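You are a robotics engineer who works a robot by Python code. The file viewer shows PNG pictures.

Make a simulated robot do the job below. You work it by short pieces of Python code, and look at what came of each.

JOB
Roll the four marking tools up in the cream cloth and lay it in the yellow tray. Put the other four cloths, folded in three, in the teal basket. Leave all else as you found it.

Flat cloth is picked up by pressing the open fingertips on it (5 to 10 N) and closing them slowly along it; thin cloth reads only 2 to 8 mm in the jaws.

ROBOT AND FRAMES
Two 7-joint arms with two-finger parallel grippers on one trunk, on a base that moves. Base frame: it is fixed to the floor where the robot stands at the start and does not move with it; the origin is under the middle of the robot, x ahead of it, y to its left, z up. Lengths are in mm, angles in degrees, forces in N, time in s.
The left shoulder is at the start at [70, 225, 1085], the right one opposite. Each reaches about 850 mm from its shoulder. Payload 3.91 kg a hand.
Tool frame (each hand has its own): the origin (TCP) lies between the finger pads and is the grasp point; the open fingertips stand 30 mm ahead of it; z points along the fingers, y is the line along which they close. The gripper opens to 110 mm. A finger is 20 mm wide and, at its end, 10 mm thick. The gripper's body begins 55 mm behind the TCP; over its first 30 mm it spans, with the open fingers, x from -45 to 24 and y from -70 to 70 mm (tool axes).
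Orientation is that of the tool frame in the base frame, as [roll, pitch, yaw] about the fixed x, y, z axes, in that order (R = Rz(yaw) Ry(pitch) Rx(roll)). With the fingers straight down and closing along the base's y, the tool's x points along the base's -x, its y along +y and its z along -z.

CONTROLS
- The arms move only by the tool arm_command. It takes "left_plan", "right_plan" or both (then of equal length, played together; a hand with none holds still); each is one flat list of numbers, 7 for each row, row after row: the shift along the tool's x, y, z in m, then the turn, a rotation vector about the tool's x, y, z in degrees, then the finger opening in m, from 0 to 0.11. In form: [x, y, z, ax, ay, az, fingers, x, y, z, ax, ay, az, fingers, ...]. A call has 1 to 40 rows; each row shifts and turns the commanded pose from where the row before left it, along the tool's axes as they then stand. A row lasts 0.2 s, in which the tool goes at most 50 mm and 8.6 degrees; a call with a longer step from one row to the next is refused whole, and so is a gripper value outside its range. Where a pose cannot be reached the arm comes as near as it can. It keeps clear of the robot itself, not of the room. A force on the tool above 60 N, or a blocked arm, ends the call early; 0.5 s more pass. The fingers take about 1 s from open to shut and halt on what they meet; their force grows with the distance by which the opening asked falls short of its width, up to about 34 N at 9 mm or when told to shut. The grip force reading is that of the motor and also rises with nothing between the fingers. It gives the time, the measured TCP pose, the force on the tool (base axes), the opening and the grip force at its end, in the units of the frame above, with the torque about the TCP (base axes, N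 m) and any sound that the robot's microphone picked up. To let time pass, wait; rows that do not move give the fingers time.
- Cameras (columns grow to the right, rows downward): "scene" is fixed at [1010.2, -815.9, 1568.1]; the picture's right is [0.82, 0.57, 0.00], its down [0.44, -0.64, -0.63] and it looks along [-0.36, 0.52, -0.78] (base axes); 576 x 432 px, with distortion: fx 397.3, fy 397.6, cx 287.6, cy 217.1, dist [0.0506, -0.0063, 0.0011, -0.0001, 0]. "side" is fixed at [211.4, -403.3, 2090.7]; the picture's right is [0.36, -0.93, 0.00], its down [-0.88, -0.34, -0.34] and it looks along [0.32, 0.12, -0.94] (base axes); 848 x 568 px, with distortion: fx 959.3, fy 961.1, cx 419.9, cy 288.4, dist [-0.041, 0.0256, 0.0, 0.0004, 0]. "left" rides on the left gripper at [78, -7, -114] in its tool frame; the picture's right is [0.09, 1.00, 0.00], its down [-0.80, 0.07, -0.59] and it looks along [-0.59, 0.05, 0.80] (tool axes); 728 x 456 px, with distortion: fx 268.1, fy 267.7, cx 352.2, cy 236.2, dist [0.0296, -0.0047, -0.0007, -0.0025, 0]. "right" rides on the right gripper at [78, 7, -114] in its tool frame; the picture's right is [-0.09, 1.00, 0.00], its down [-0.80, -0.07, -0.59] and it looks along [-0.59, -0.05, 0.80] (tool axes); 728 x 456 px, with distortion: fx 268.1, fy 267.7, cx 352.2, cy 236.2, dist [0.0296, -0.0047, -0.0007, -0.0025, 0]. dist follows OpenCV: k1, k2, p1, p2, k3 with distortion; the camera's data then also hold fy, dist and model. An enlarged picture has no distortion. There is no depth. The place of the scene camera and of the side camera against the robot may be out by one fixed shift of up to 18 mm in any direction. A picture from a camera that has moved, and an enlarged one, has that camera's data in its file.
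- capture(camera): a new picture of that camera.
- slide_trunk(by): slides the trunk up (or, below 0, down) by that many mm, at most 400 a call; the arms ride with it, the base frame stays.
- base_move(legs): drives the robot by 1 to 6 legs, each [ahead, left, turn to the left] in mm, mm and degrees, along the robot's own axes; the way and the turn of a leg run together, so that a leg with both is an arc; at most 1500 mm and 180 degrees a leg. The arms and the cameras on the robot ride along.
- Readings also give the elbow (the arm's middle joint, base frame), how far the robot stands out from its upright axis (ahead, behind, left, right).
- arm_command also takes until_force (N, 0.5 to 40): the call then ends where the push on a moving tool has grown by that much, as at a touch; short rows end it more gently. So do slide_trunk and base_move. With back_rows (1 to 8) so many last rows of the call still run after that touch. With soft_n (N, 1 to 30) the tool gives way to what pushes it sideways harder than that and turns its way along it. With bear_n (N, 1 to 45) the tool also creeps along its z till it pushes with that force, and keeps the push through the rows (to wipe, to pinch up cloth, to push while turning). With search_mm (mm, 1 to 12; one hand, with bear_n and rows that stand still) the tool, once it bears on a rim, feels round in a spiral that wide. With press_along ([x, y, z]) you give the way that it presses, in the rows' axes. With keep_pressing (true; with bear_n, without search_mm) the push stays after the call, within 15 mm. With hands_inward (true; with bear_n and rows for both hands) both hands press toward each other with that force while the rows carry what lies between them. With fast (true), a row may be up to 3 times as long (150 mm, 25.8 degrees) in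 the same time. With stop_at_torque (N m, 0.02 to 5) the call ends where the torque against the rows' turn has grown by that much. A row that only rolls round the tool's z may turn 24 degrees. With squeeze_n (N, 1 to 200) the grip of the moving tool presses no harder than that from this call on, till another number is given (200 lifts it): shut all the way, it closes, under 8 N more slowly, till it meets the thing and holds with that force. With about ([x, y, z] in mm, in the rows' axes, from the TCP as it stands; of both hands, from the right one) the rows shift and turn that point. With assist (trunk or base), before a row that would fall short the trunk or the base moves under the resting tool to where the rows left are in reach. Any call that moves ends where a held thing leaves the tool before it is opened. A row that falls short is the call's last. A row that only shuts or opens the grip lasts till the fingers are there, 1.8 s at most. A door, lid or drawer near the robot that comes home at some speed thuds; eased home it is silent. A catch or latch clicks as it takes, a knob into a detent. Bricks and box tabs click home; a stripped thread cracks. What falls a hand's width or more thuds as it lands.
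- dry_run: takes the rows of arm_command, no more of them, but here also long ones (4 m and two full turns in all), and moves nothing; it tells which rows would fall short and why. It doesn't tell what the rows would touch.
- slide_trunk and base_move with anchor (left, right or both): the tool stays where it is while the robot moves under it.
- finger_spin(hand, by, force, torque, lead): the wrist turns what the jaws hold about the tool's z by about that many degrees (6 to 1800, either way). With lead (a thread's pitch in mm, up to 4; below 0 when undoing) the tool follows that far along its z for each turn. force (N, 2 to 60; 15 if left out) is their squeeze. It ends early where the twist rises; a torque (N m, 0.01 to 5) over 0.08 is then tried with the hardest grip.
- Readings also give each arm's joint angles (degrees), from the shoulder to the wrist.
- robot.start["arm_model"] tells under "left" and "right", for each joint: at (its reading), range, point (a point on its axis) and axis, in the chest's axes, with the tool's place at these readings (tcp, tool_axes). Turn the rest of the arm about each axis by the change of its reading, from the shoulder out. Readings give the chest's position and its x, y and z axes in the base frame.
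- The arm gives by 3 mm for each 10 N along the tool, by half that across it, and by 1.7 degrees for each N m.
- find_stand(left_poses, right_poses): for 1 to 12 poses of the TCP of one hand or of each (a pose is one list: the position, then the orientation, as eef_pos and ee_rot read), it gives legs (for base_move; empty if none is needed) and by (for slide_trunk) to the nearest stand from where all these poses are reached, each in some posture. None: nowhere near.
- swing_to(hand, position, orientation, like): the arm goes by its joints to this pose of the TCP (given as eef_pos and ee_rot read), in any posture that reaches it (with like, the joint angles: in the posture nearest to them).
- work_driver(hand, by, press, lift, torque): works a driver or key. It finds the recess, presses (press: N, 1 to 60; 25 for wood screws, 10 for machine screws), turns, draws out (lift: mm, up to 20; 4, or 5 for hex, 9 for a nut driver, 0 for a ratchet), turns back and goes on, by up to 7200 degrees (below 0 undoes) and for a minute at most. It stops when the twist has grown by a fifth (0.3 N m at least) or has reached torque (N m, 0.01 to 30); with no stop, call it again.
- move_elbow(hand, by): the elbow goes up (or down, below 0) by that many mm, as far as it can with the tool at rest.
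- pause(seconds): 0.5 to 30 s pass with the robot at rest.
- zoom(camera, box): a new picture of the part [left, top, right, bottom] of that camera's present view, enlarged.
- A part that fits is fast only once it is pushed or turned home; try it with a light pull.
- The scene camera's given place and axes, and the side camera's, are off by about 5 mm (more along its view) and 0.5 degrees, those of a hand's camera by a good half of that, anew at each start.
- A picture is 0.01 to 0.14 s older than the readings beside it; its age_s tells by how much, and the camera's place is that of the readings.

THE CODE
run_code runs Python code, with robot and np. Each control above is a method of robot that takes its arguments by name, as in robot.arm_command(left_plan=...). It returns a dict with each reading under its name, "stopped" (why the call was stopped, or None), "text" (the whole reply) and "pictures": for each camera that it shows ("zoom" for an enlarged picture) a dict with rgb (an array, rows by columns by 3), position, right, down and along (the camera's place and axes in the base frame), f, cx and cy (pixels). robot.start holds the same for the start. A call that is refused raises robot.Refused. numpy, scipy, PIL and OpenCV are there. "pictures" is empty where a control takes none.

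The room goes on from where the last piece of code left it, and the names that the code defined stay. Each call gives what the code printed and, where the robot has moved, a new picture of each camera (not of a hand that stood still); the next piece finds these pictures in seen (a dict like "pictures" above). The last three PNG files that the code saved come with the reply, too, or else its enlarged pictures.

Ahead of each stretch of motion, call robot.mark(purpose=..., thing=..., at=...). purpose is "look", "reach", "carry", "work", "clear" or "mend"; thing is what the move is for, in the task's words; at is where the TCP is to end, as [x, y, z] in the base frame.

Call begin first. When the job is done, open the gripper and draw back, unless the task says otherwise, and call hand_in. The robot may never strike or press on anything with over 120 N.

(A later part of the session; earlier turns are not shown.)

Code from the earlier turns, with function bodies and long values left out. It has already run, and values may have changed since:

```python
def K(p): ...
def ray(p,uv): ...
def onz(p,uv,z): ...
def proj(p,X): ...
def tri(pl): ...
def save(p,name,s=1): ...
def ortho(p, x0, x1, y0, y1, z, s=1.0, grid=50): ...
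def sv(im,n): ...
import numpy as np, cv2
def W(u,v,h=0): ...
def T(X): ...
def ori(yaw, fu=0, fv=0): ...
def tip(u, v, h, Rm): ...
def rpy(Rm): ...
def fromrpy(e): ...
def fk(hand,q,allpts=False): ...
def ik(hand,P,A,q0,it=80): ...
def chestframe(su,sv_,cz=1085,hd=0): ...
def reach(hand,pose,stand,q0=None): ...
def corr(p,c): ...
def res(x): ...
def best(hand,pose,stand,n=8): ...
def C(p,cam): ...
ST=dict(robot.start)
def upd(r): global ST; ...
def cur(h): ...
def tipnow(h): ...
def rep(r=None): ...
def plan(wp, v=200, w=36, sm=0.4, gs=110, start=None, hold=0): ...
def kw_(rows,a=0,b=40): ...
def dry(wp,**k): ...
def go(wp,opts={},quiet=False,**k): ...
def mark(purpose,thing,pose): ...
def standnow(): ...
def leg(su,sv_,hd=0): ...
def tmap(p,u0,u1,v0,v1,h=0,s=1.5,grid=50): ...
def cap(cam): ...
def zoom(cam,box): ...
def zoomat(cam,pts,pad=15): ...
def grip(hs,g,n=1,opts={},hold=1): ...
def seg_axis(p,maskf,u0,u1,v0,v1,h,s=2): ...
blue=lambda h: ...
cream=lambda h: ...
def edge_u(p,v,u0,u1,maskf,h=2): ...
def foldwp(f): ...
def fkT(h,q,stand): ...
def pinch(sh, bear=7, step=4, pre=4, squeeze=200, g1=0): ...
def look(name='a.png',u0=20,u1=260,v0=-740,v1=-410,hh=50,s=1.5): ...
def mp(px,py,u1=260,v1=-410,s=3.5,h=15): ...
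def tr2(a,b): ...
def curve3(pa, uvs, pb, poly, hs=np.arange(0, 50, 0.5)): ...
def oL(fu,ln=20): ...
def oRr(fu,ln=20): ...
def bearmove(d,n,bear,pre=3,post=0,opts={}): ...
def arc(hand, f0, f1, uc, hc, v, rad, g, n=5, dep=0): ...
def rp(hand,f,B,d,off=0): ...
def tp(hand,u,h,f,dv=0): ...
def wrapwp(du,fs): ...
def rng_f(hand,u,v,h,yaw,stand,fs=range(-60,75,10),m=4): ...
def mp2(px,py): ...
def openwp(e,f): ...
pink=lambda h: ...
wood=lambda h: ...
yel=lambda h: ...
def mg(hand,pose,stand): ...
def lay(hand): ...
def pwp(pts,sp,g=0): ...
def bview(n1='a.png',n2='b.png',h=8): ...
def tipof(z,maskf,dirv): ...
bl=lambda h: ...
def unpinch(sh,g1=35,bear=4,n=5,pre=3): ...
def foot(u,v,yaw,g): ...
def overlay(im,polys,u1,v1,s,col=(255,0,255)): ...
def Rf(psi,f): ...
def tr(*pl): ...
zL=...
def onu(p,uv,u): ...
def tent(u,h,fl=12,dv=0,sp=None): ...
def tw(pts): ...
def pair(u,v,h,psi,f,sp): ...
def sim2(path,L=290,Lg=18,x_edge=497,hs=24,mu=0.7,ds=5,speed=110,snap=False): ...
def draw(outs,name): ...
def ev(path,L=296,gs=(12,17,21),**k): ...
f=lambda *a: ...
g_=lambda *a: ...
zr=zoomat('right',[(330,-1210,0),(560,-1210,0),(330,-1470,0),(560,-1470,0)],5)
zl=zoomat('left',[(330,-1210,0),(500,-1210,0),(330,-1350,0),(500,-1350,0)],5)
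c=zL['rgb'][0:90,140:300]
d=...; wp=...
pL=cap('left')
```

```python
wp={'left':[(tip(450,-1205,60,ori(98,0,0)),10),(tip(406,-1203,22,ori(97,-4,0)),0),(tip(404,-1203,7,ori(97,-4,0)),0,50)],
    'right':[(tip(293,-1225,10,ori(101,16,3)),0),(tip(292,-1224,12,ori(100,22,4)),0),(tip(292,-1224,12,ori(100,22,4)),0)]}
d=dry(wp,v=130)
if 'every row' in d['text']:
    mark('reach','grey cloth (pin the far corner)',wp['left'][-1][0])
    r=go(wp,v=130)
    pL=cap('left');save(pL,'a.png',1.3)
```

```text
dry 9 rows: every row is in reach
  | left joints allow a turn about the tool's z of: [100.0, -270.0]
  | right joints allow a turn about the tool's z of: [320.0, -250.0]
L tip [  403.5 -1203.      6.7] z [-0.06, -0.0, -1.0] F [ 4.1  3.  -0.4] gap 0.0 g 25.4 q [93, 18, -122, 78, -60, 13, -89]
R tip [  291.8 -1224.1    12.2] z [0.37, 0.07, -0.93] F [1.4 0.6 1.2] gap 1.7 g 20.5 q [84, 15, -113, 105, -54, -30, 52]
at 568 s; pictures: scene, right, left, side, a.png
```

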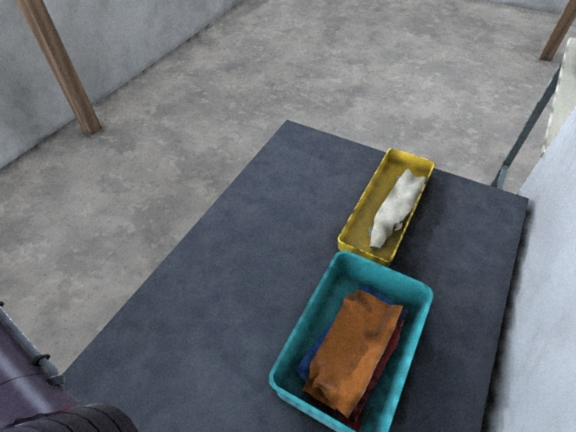

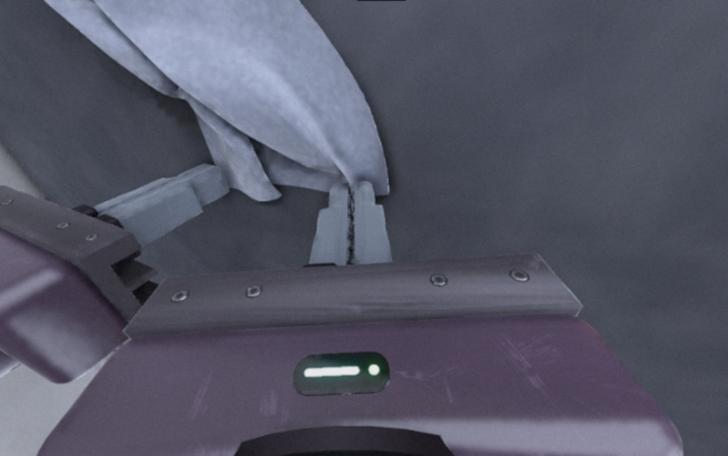

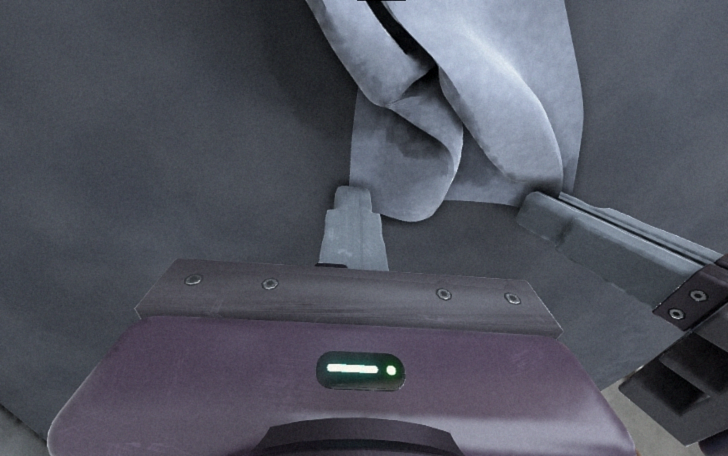

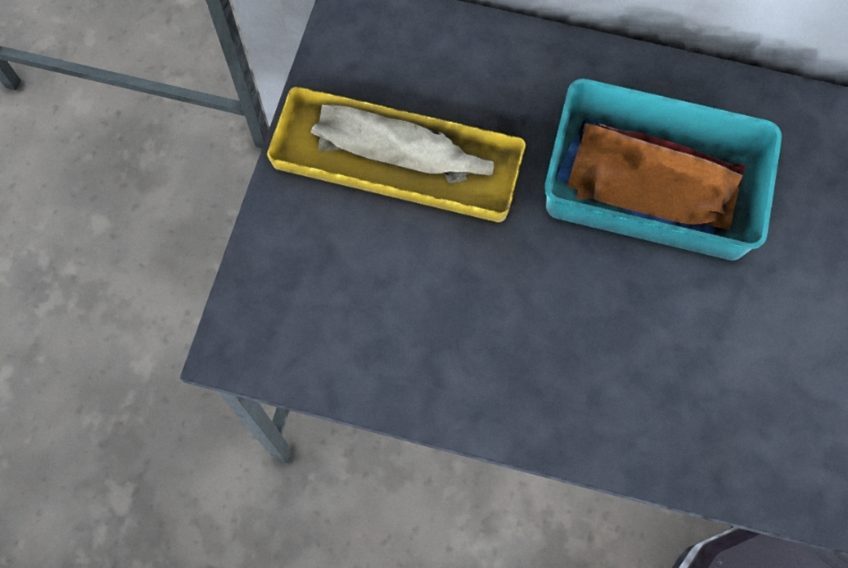

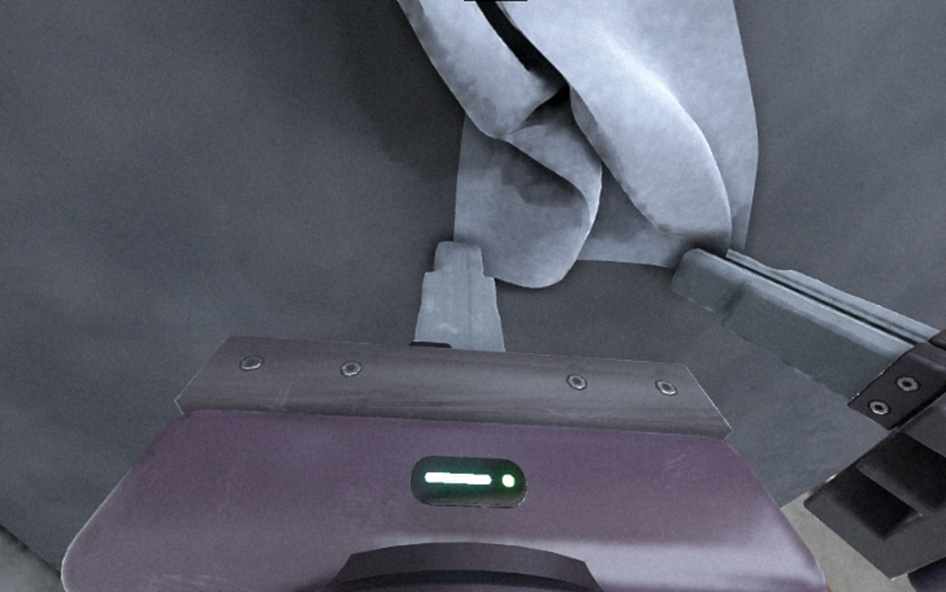

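```python
r=go({'left':[(tip(398,-1204,5,ori(97,0,0)),0)],'right':[(tip(283,-1224,12,ori(100,22,4)),0)]},v=50,quiet=True)
r=upd(robot.arm_command(left_plan=[0,0,0,0,0,0,0]*4,bear_n=6,keep_pressing=True));rep(r)
wp={'right':[(tip(255,-1218,10,ori(98,12,2)),0),(tip(226,-1212,9,ori(95,4,0)),0)]}
d=dry(wp,v=60)
if 'every row' in d['text']:
    mark('work','grey cloth (pull the pleat out of its edge)',wp['right'][-1][0])
    r=go(wp,v=60)
pL=cap('left');pR=cap('right');save(pL,'b.png',1.3);sv(np.hstack([tmap(p,190,440,-1300,-1160,2,3.5,20) for p in(pL,pR)]),'a.png')
```

```text
| left joints allow a turn about the tool's z of: [100.0, -270.0]
L tip [  398.3 -1203.3     3.2] z [-0.01, 0.0, -1.0] F [3.8 1.9 7.1] gap 0.0 g 24.8 q [93, 18, -122, 81, -59, 8, -86]
R tip [  282.4 -1224.1    11.9] z [0.38, 0.07, -0.92] F [2.3 0.2 1.2] gap 1.7 g 20.5 q [84, 16, -114, 107, -53, -32, 52]
dry 7 rows: every row is in reach
  | right joints allow a turn about the tool's z of: [110.0, -250.0]
L tip [  398.4 -1203.3     3.2] z [-0.01, 0.0, -1.0] F [3.6 1.4 5.7] gap 0.0 g 24.5 q [93, 18, -122, 81, -59, 8, -86]
R tip [  226.6 -1212.      9.3] z [0.07, -0.0, -1.0] F [ 1.2 -0.1 -0.6] gap 1.7 g 21.4 q [83, 8, -109, 102, -70, -15, 66]
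at 572 s; pictures: scene, right, left, side, b.png, a.png
```

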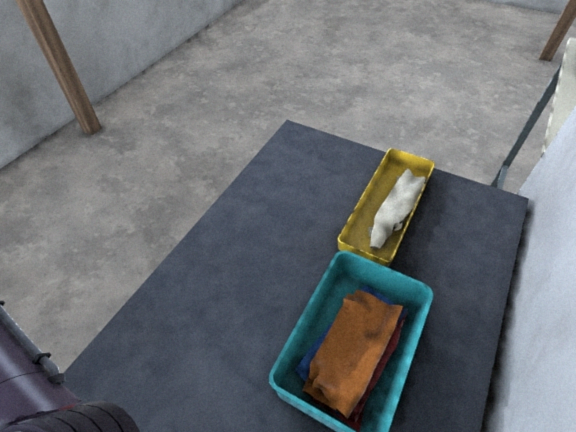

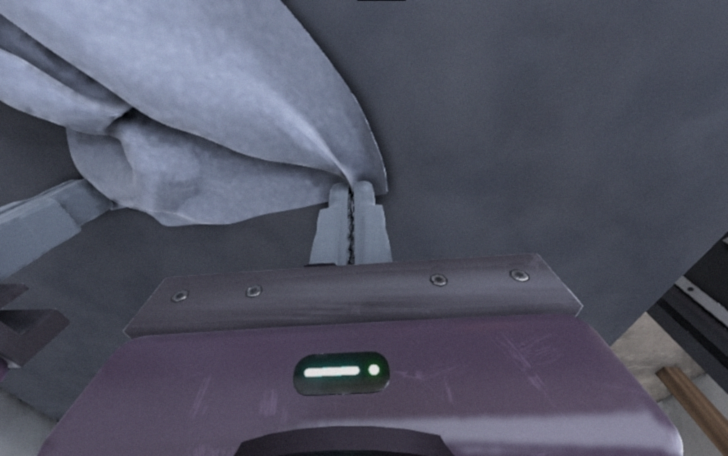

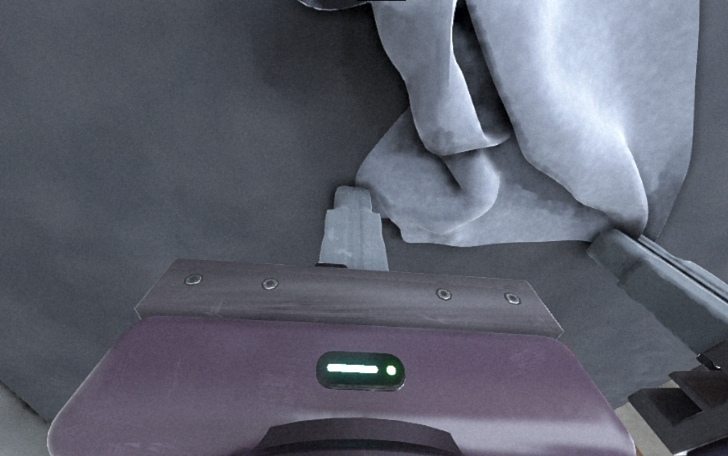

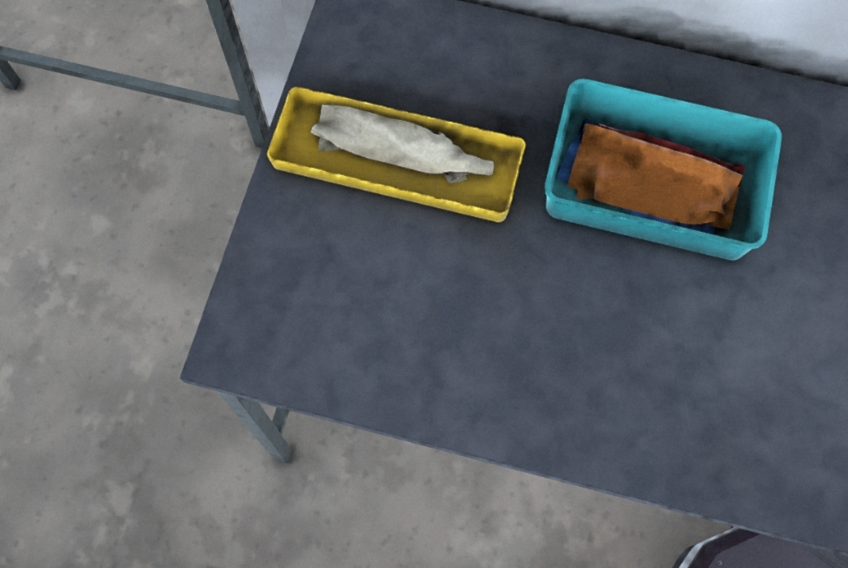

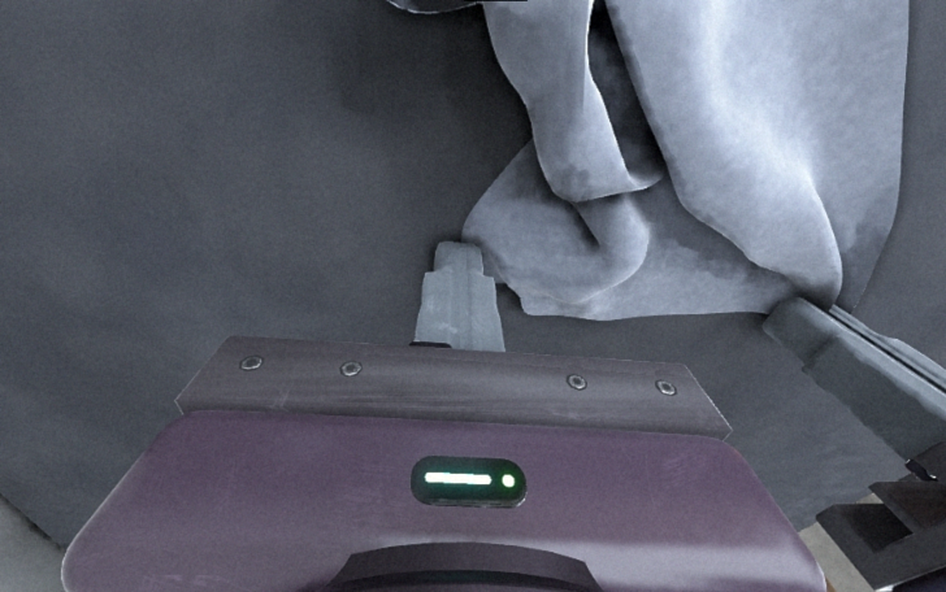

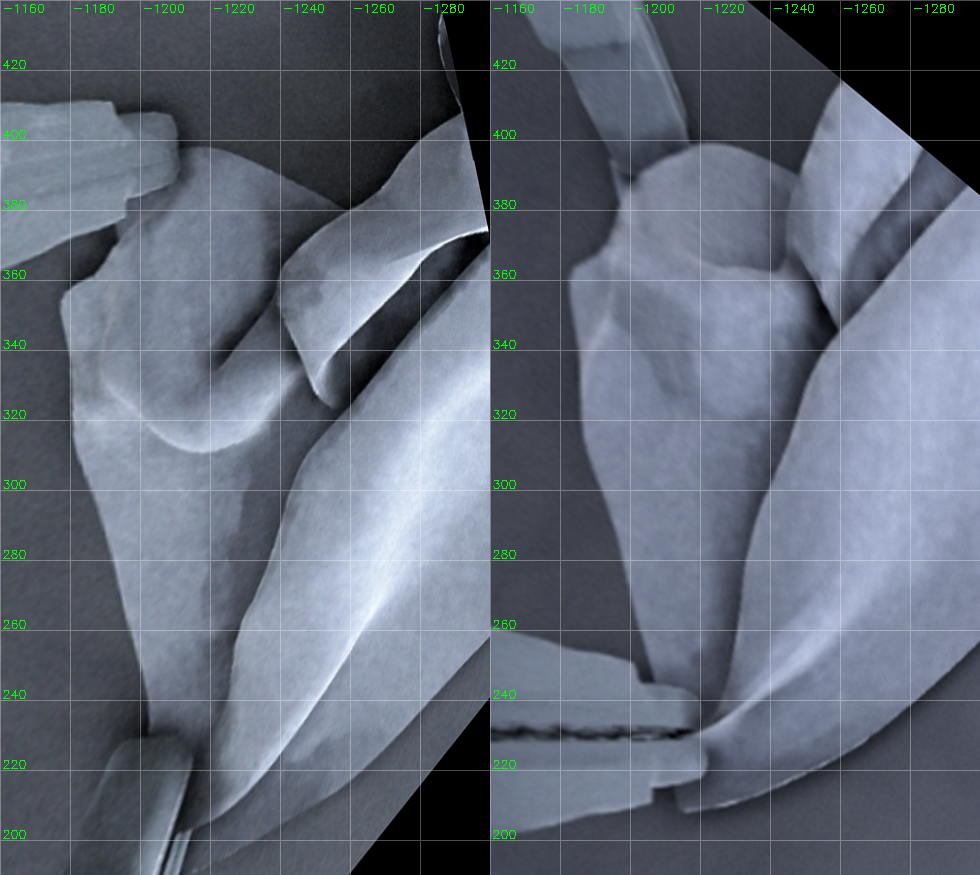

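```python
save(zoom('left',[325,130,505,260]),'a.png',1.5);save(zoom('right',[40,110,220,240]),'b.png',1.5)
```

```text
at 572 s; pictures: a.png, b.png
```

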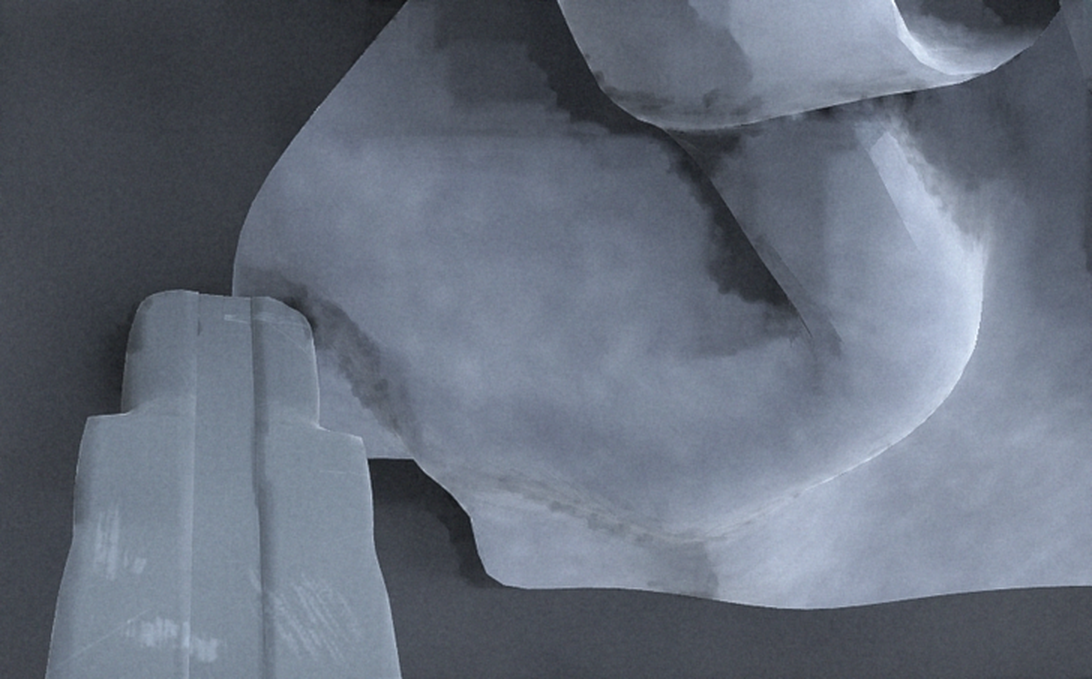

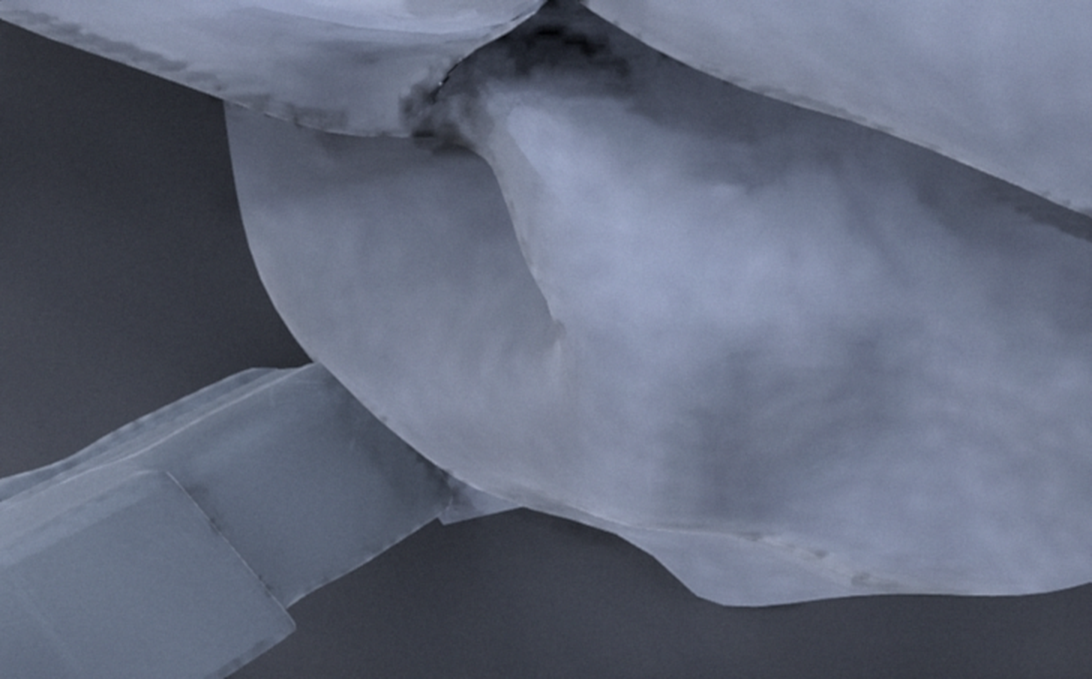

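```python
wp={'left':[(tip(399,-1201,22,ori(95,0,0)),0,70),(tip(385,-1190,40,ori(90,0,0)),25),(tip(364,-1183,34,ori(86,0,0)),45)],
    'right':[(tip(226,-1212,9,ori(95,4,0)),0),(tip(226,-1212,10,ori(95,12,1)),0),(tip(226,-1212,11,ori(95,18,1)),0)]}
d=dry(wp,v=100)
if 'every row' in d['text']:
    mark('reach','grey cloth (far corner)',tip(364,-1188,6,ori(86)))
    r=go(wp,v=100)
    pL=cap('left');pR=cap('right');zl=zoom('left',[270,80,470,230]);zr=zoom('right',[110,90,330,240])
    sv(np.hstack([zl['rgb'],zr['rgb']]),'b.png');sv(np.hstack([overlay(tmap(p,300,420,-1260,-1160,6,5.5,20),foot(364,-1188,86,45),420,-1160,5.5) for p in(pL,pR)]),'a.png')
```

```text
dry 6 rows: every row is in reach
  | left joints allow a turn about the tool's z of: [90.0, -270.0]
  | right joints allow a turn about the tool's z of: [110.0, -210.0]
L tip [  363.4 -1183.3    31.5] z [-0.0, -0.0, -1.0] F [ 3.7  1.6 -0.7] gap 44.7 g 0.1 q [98, 24, -122, 95, -60, 5, -90]
R tip [  226.7 -1211.9    10.1] z [0.3, 0.02, -0.95] F [0.8 1.1 0.9] gap 1.7 g 20.0 q [83, 12, -113, 112, -64, -33, 69]
at 575 s; pictures: scene, right, left, side, b.png, a.png
```

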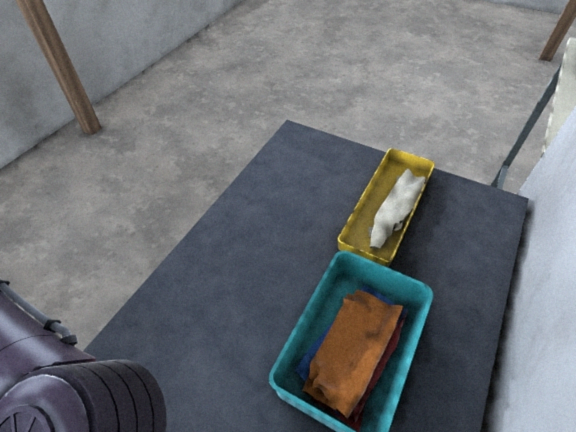

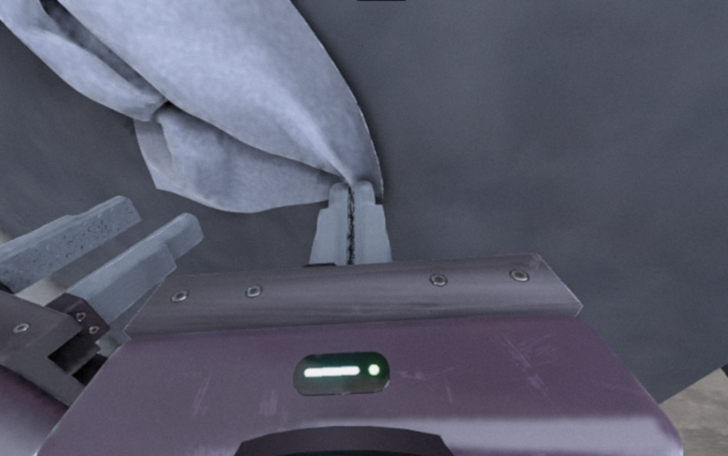

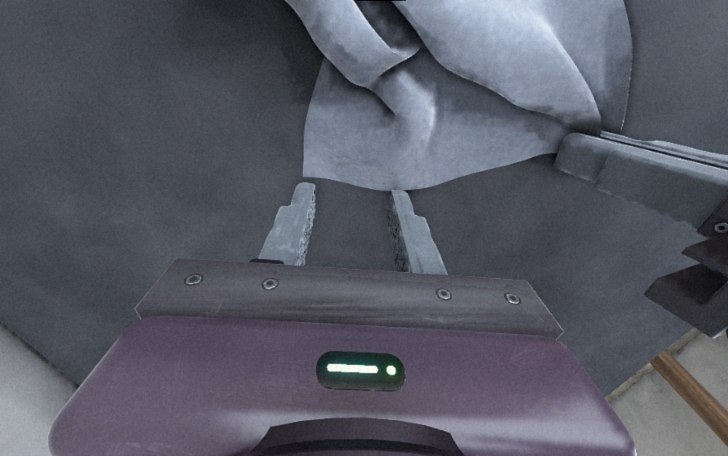

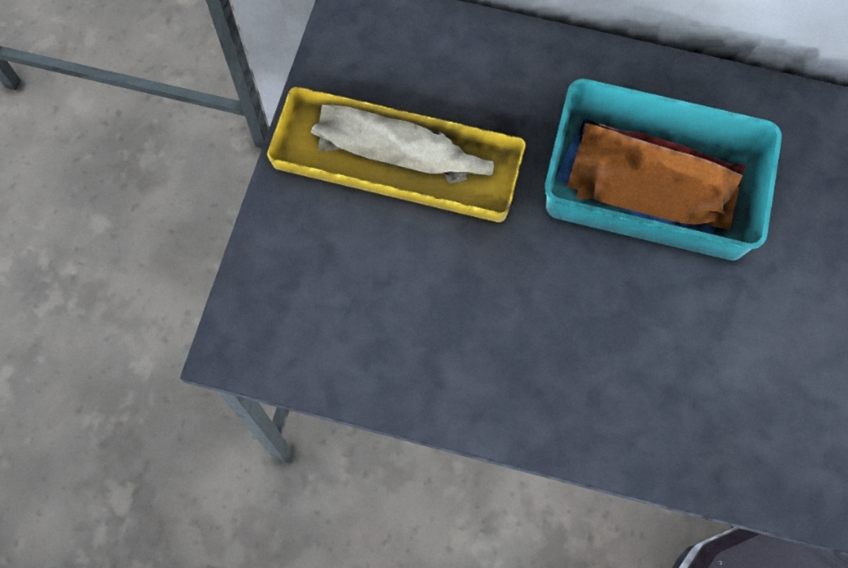

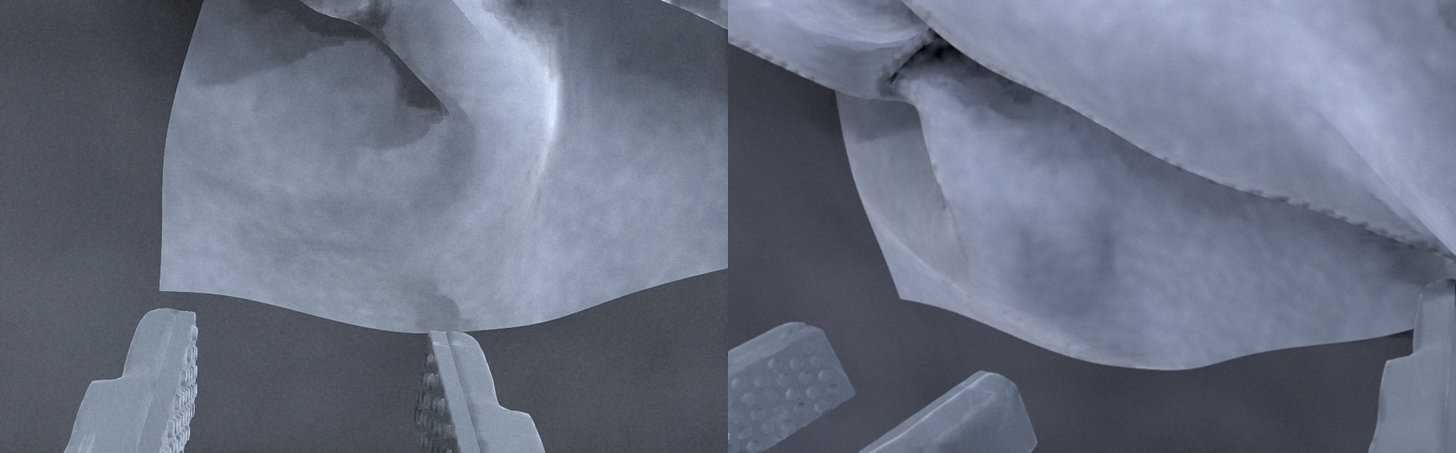

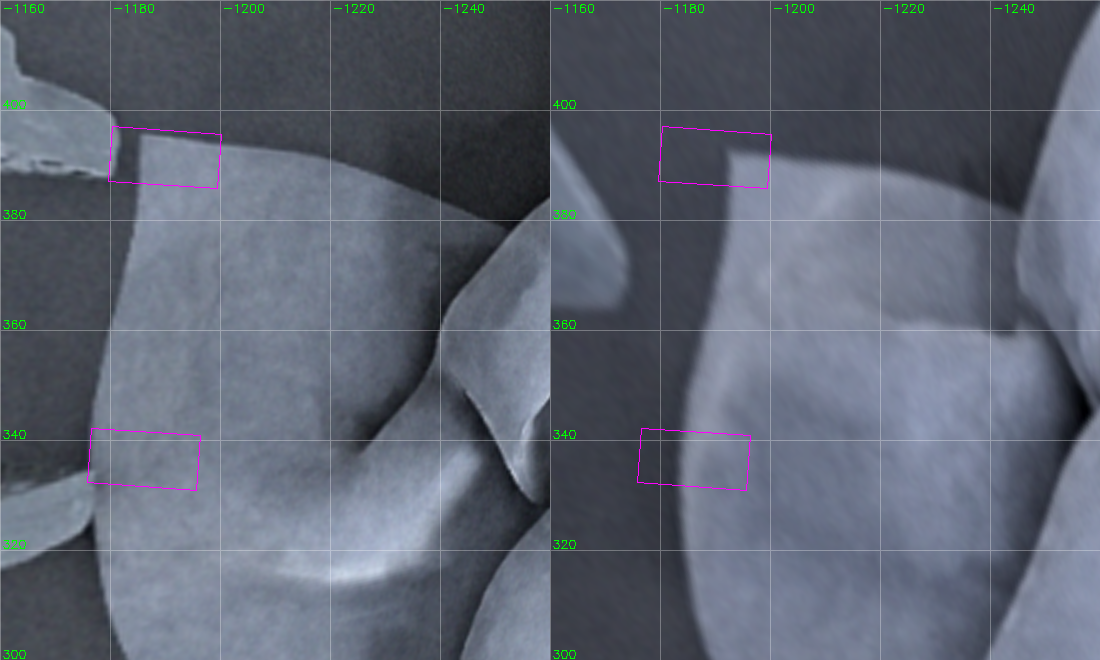

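```python
r=go({'left':[(tip(365,-1187,6,ori(83)),45)]},v=60,quiet=True)
r=pinch({'left':(-7,0.9)},bear=6,step=6.7,pre=3)
print(np.linalg.norm(tipnow('left')-tipnow('right')))
save(cap('left'),'a.png',1.3)
```

```text
| left joints allow a turn about the tool's z of: [90.0, -280.0]
L tip [  358.5 -1186.1     3.3] z [0.01, -0.0, -1.0] F [4.  2.3 4.8] gap 1.7 g 27.7 q [95, 22, -124, 93, -58, 3, -94]
R tip [  226.2 -1211.7    10.5] z [0.3, 0.02, -0.95] F [1.1 0.5 1.4] gap 1.7 g 20.6 q [83, 12, -113, 113, -64, -33, 69]
134.96630640975584
at 580 s; pictures: scene, left, side, a.png
```

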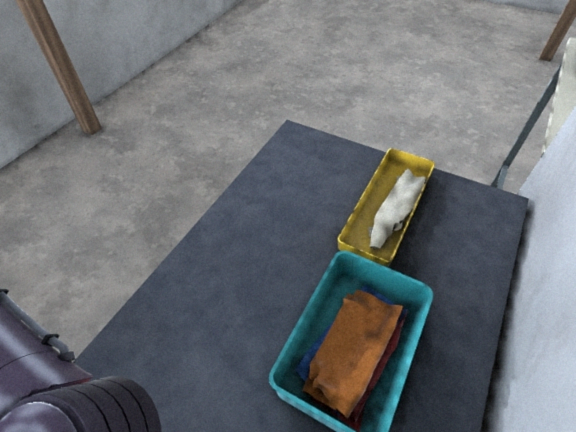

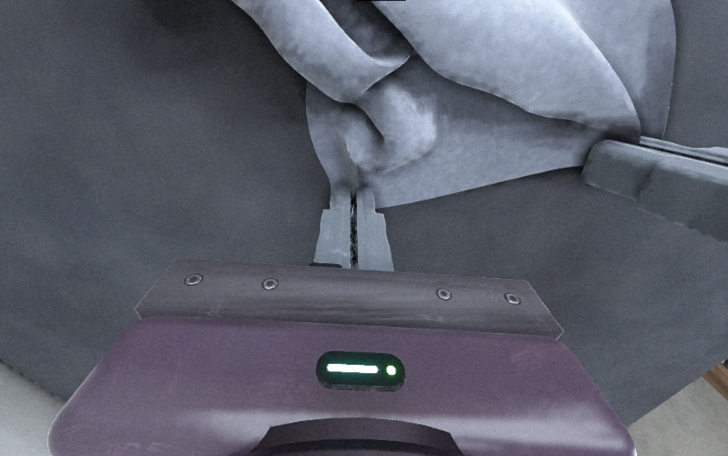

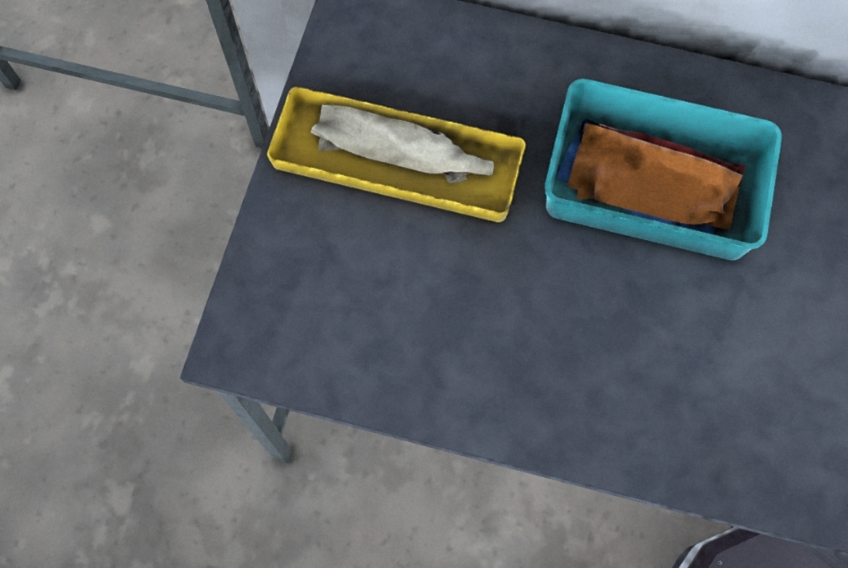

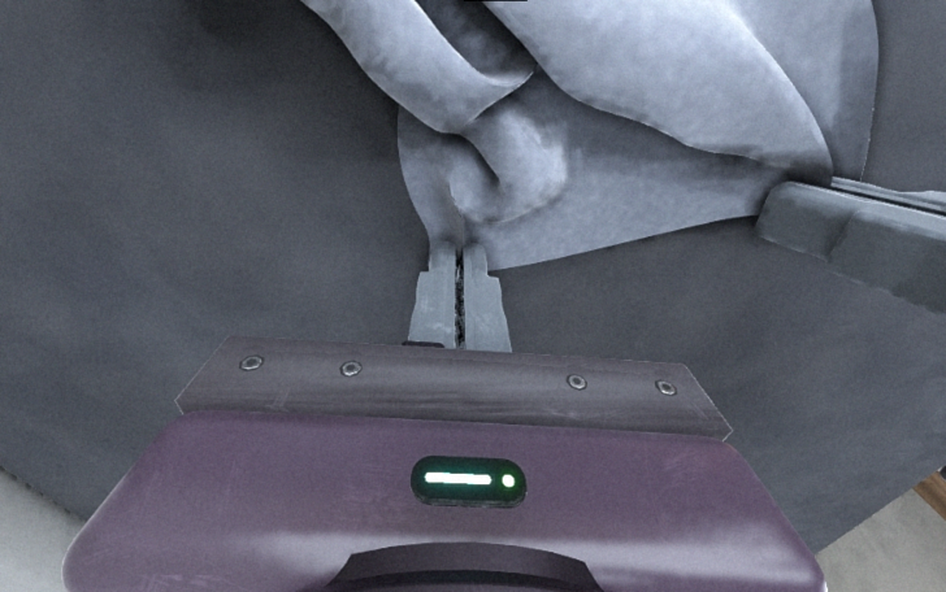

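```python
SP=134
for cz in(1300,1340,1380):
    st=(-144,-591,cz,-6)
    print(cz,[(mg('left',a,st),mg('right',b,st)) for a,b in[pair(u,-590,h,180,f_,SP) for u,h,f_ in[(330,365,10),(330,365,18),(520,310,12),(350,215,5),(505,135,12),(420,50,0)]]])
wp=pwp([(294,-1200,40,102,1,110),(315,-1225,150,130,5),(337,-1237,232,163,12)],SP)
d=dry(wp,v=190)
if 'every row' in d['text']:
    mark('work','grey cloth (lift it so the twist falls out)',wp['right'][-1][0])
    r=go(wp,v=190)
    if not r['stopped']:
        r=upd(robot.slide_trunk(by=135));rep(r)
    save(cap('left'),'a.png',1.3)
```

```text
1300 [(6, 8), (6, 9), (12, 13), (14, 15), (26, 20), (26, 21)]
1340 [(7, 10), (8, 11), (15, 16), (18, 18), (30, 17), (29, 16)]
1380 [(10, 12), (11, 14), (18, 18), (21, 21), (33, 11), (32, 8)]
dry 14 rows: every row is in reach
  | left joints allow a turn about the tool's z of: [170.0, -180.0]
  | right joints allow a turn about the tool's z of: [180.0, -180.0]
L tip [  357.1 -1172.4   229.5] z [0.17, -0.16, -0.97] F [ 1.8  0.8 -0.6] gap 1.7 g 27.8 q [121, 39, -110, 118, -71, 10, -6]
R tip [  318.  -1300.6   232.5] z [0.23, 0.04, -0.97] F [1.  0.9 0.5] gap 1.7 g 20.4 q [119, 23, -108, 108, -68, 13, -10]
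L tip [  357.6 -1173.    363.7] z [0.16, -0.16, -0.97] F [ 2.5  1.6 -1.4] gap 1.7 g 28.1 q [121, 39, -110, 118, -71, 10, -6]
R tip [  318.6 -1299.7   366.4] z [0.23, 0.04, -0.97] F [ 1.1  0.3 -0.4] gap 1.7 g 20.5 q [119, 22, -108, 108, -67, 13, -10]
at 586 s; pictures: scene, right, left, side, a.png
```

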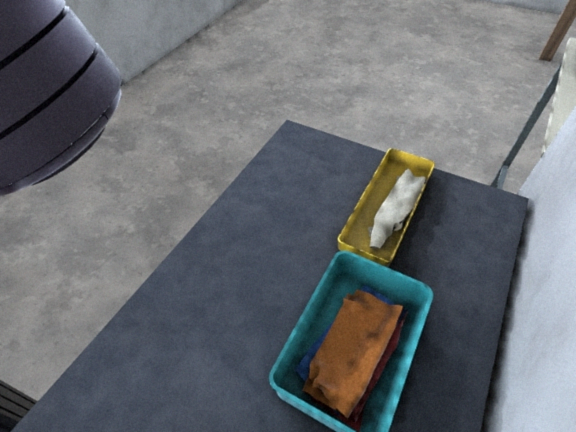

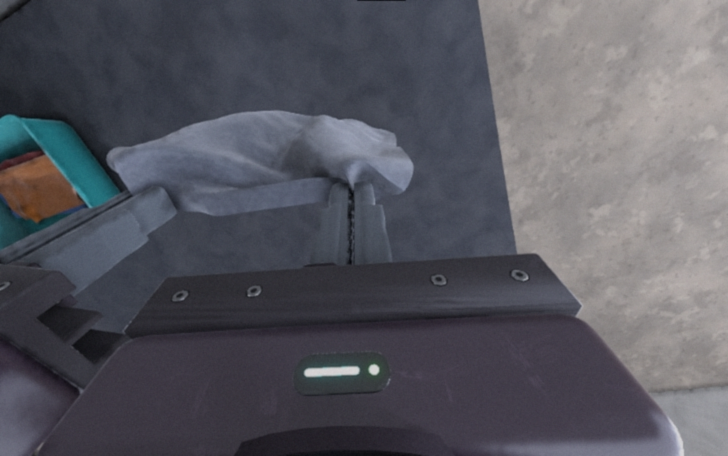

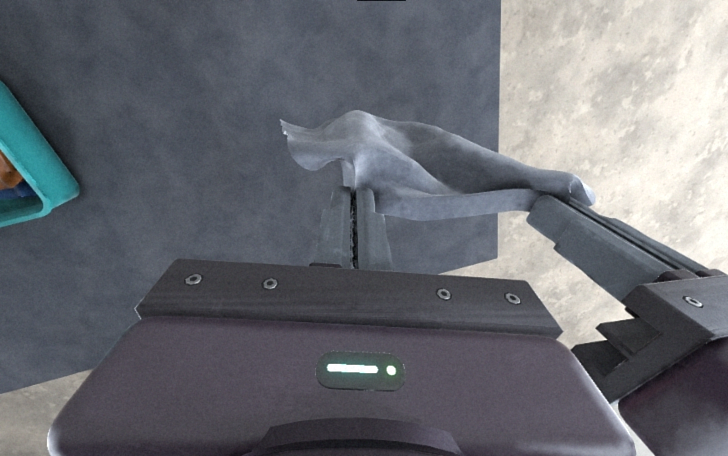

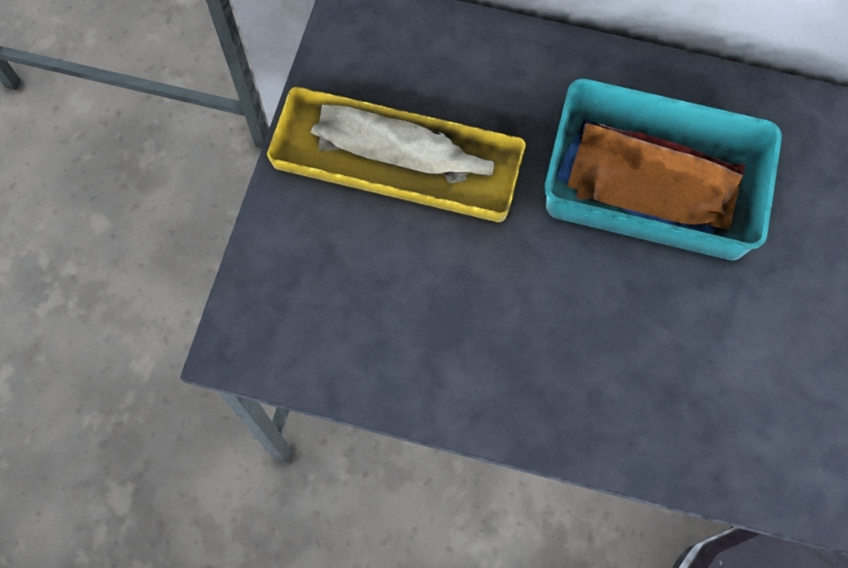

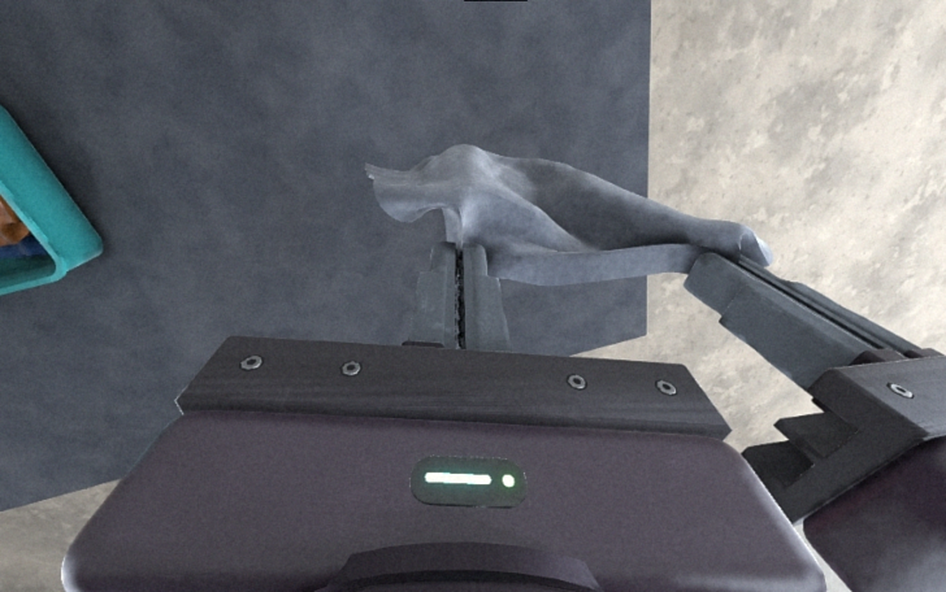

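```python
robot.mark(purpose='carry',thing='grey cloth',at=[float(x) for x in tip(325,-657,366,Rf(180,12))[0]])
r=upd(robot.base_move(legs=[leg(-150,-591,-6)]));rep(r);print(standnow())
zS=zoomat('scene',[(280,-740,70),(380,-740,70),(280,-440,70),(380,-440,70),(330,-720,400),(330,-460,400)],8);save(zS,'a.png',1.9)
zD=zoom('side',[560,110,800,300]);save(zD,'b.png',1.3)
```

```text
L tip [ 321.1 -528.6  364.8] z [0.2, -0.11, -0.97] F [1.9 3.  1.2] gap 1.7 g 27.7 q [122, 39, -110, 118, -71, 10, -6]
R tip [ 318.8 -661.8  367.9] z [0.21, 0.1, -0.97] F [-0.4  0.4 -0.4] gap 1.7 g 20.6 q [120, 22, -108, 108, -67, 13, -10]
(array([-152.9, -594.9]), -6.55, 1350.1)
at 590 s; pictures: scene, right, left, side, a.png, b.png
```

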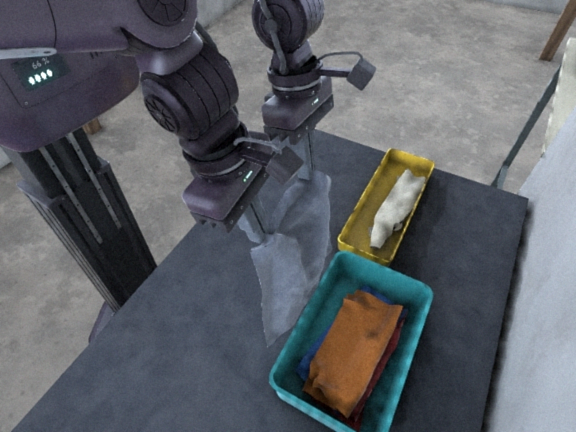

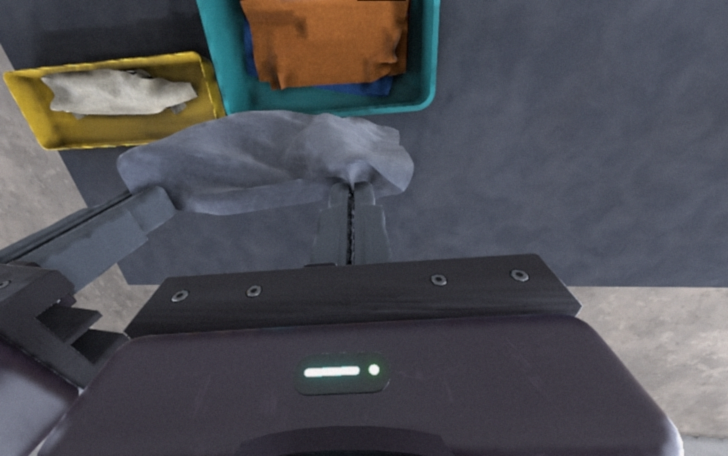

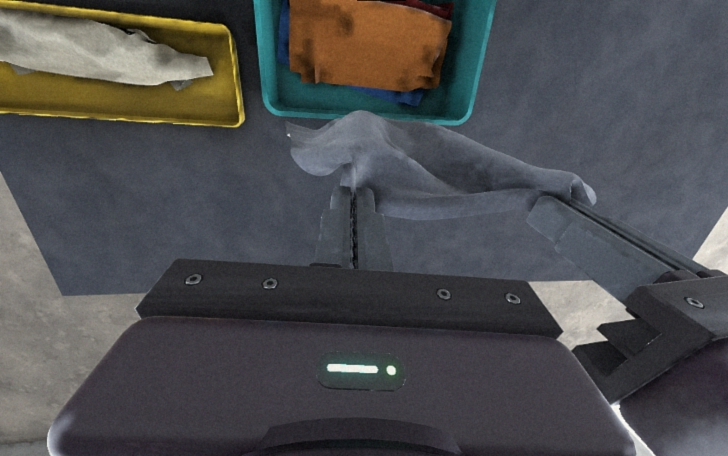

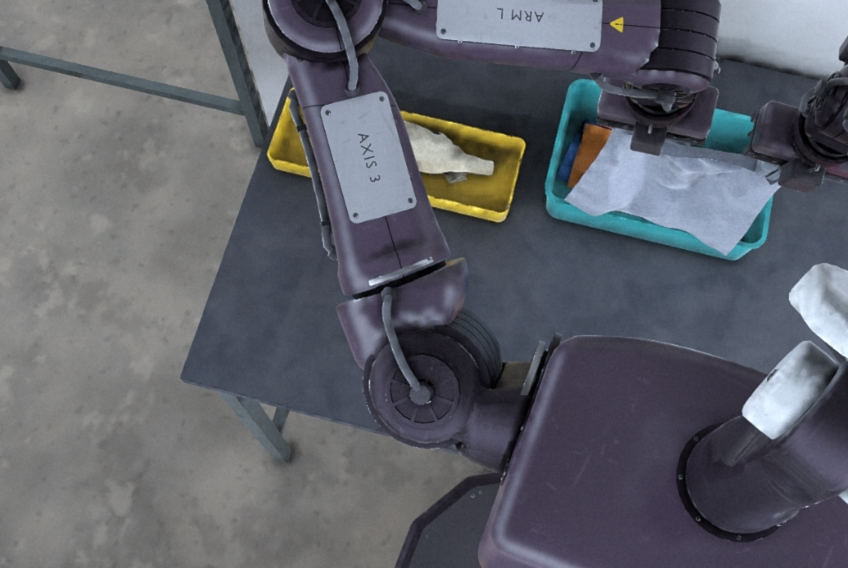

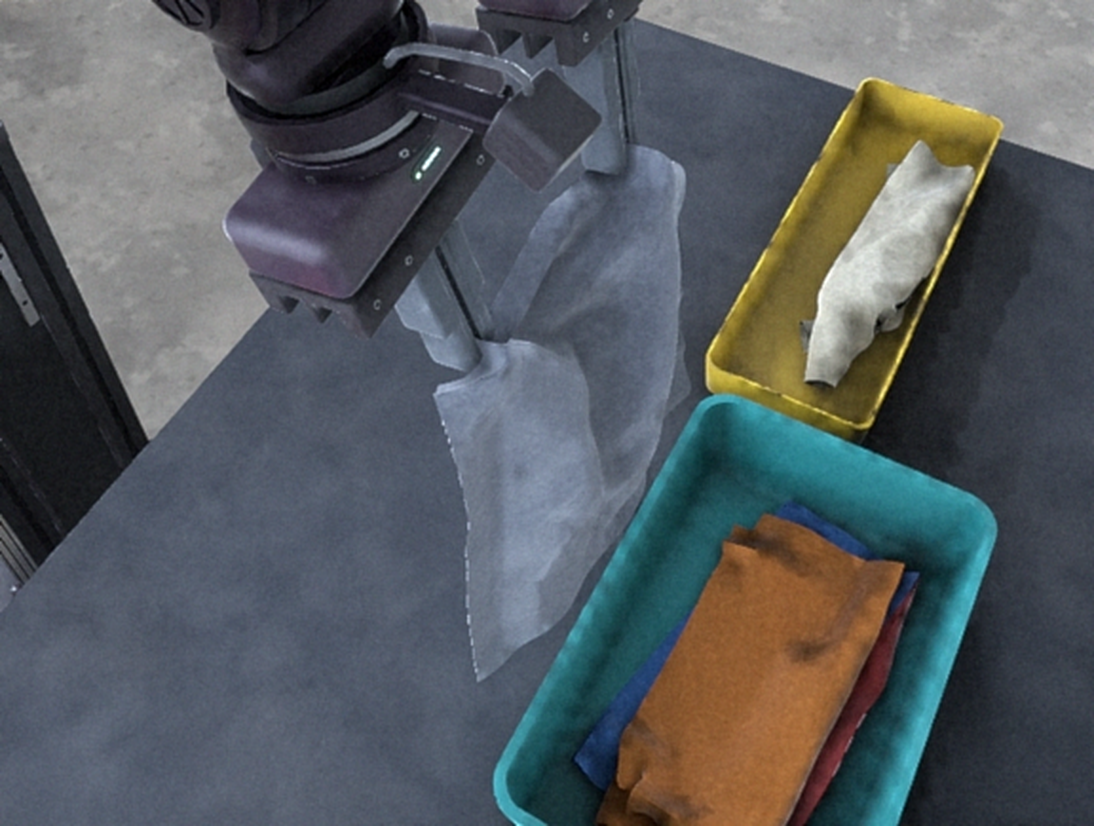

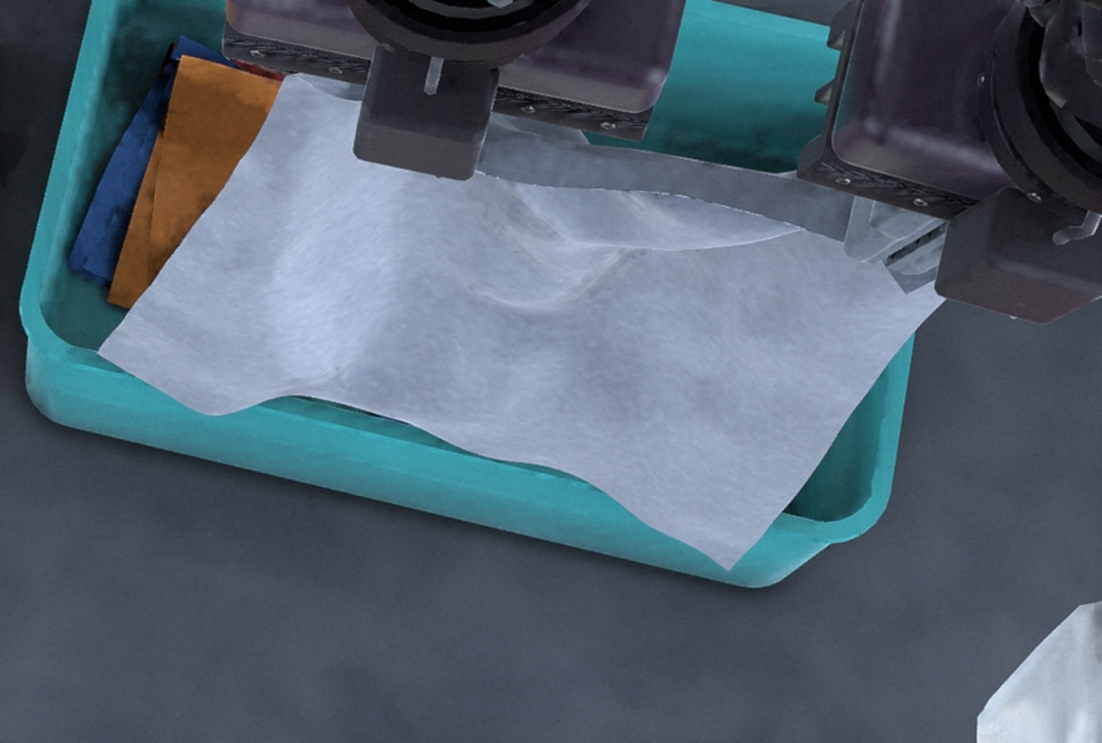

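```python
pL=cap('left');pR=cap('right')
print('BR',tr((zD,[728/1.3,570/1.3]),(zS,[479/1.9,682/1.9])))
print('BL',tr((zD,[97/1.3,351/1.3]),(zS,[690/1.9,392/1.9])),tr((zD,[97/1.3,351/1.3]),(pL,[287,122])))
print('TR',tr((zD,[905/1.3,292/1.3]),(zS,[440/1.9,383/1.9])))
print('stack far-left',tr((zD,[180/1.3,55/1.3]),(zS,[903/1.9,562/1.9])),'near-left',tr((zD,[109/1.3,301/1.3]),(zS,[765/1.9,513/1.9])))
zl=zoom('left',[270,90,610,230]);zr=zoom('right',[100,90,430,230]);sv(np.vstack([zl['rgb'],zr['rgb']]),'a.png')
zs2=zoom('scene',[280,270,420,432]);sv(tmap(zs2,380,580,-750,-440,32,3,50),'b.png')
```

```text
BR (array([ 333.7, -697.4,   97.1]), [1.6, 1.6])
BL (array([ 357.3, -463.5,  105.4]), [0.8, 0.8]) (array([ 351. , -466.4,  115.1]), [2.8, 2.8])
TR (array([ 312. , -673.4,  350.9]), [0.4, 0.4])
stack far-left (array([ 525.2, -472. ,   32.9]), [0.3, 0.3]) near-left (array([ 427.4, -467.9,    8.2]), [0.2, 0.2])
at 590 s; pictures: a.png, b.png
```

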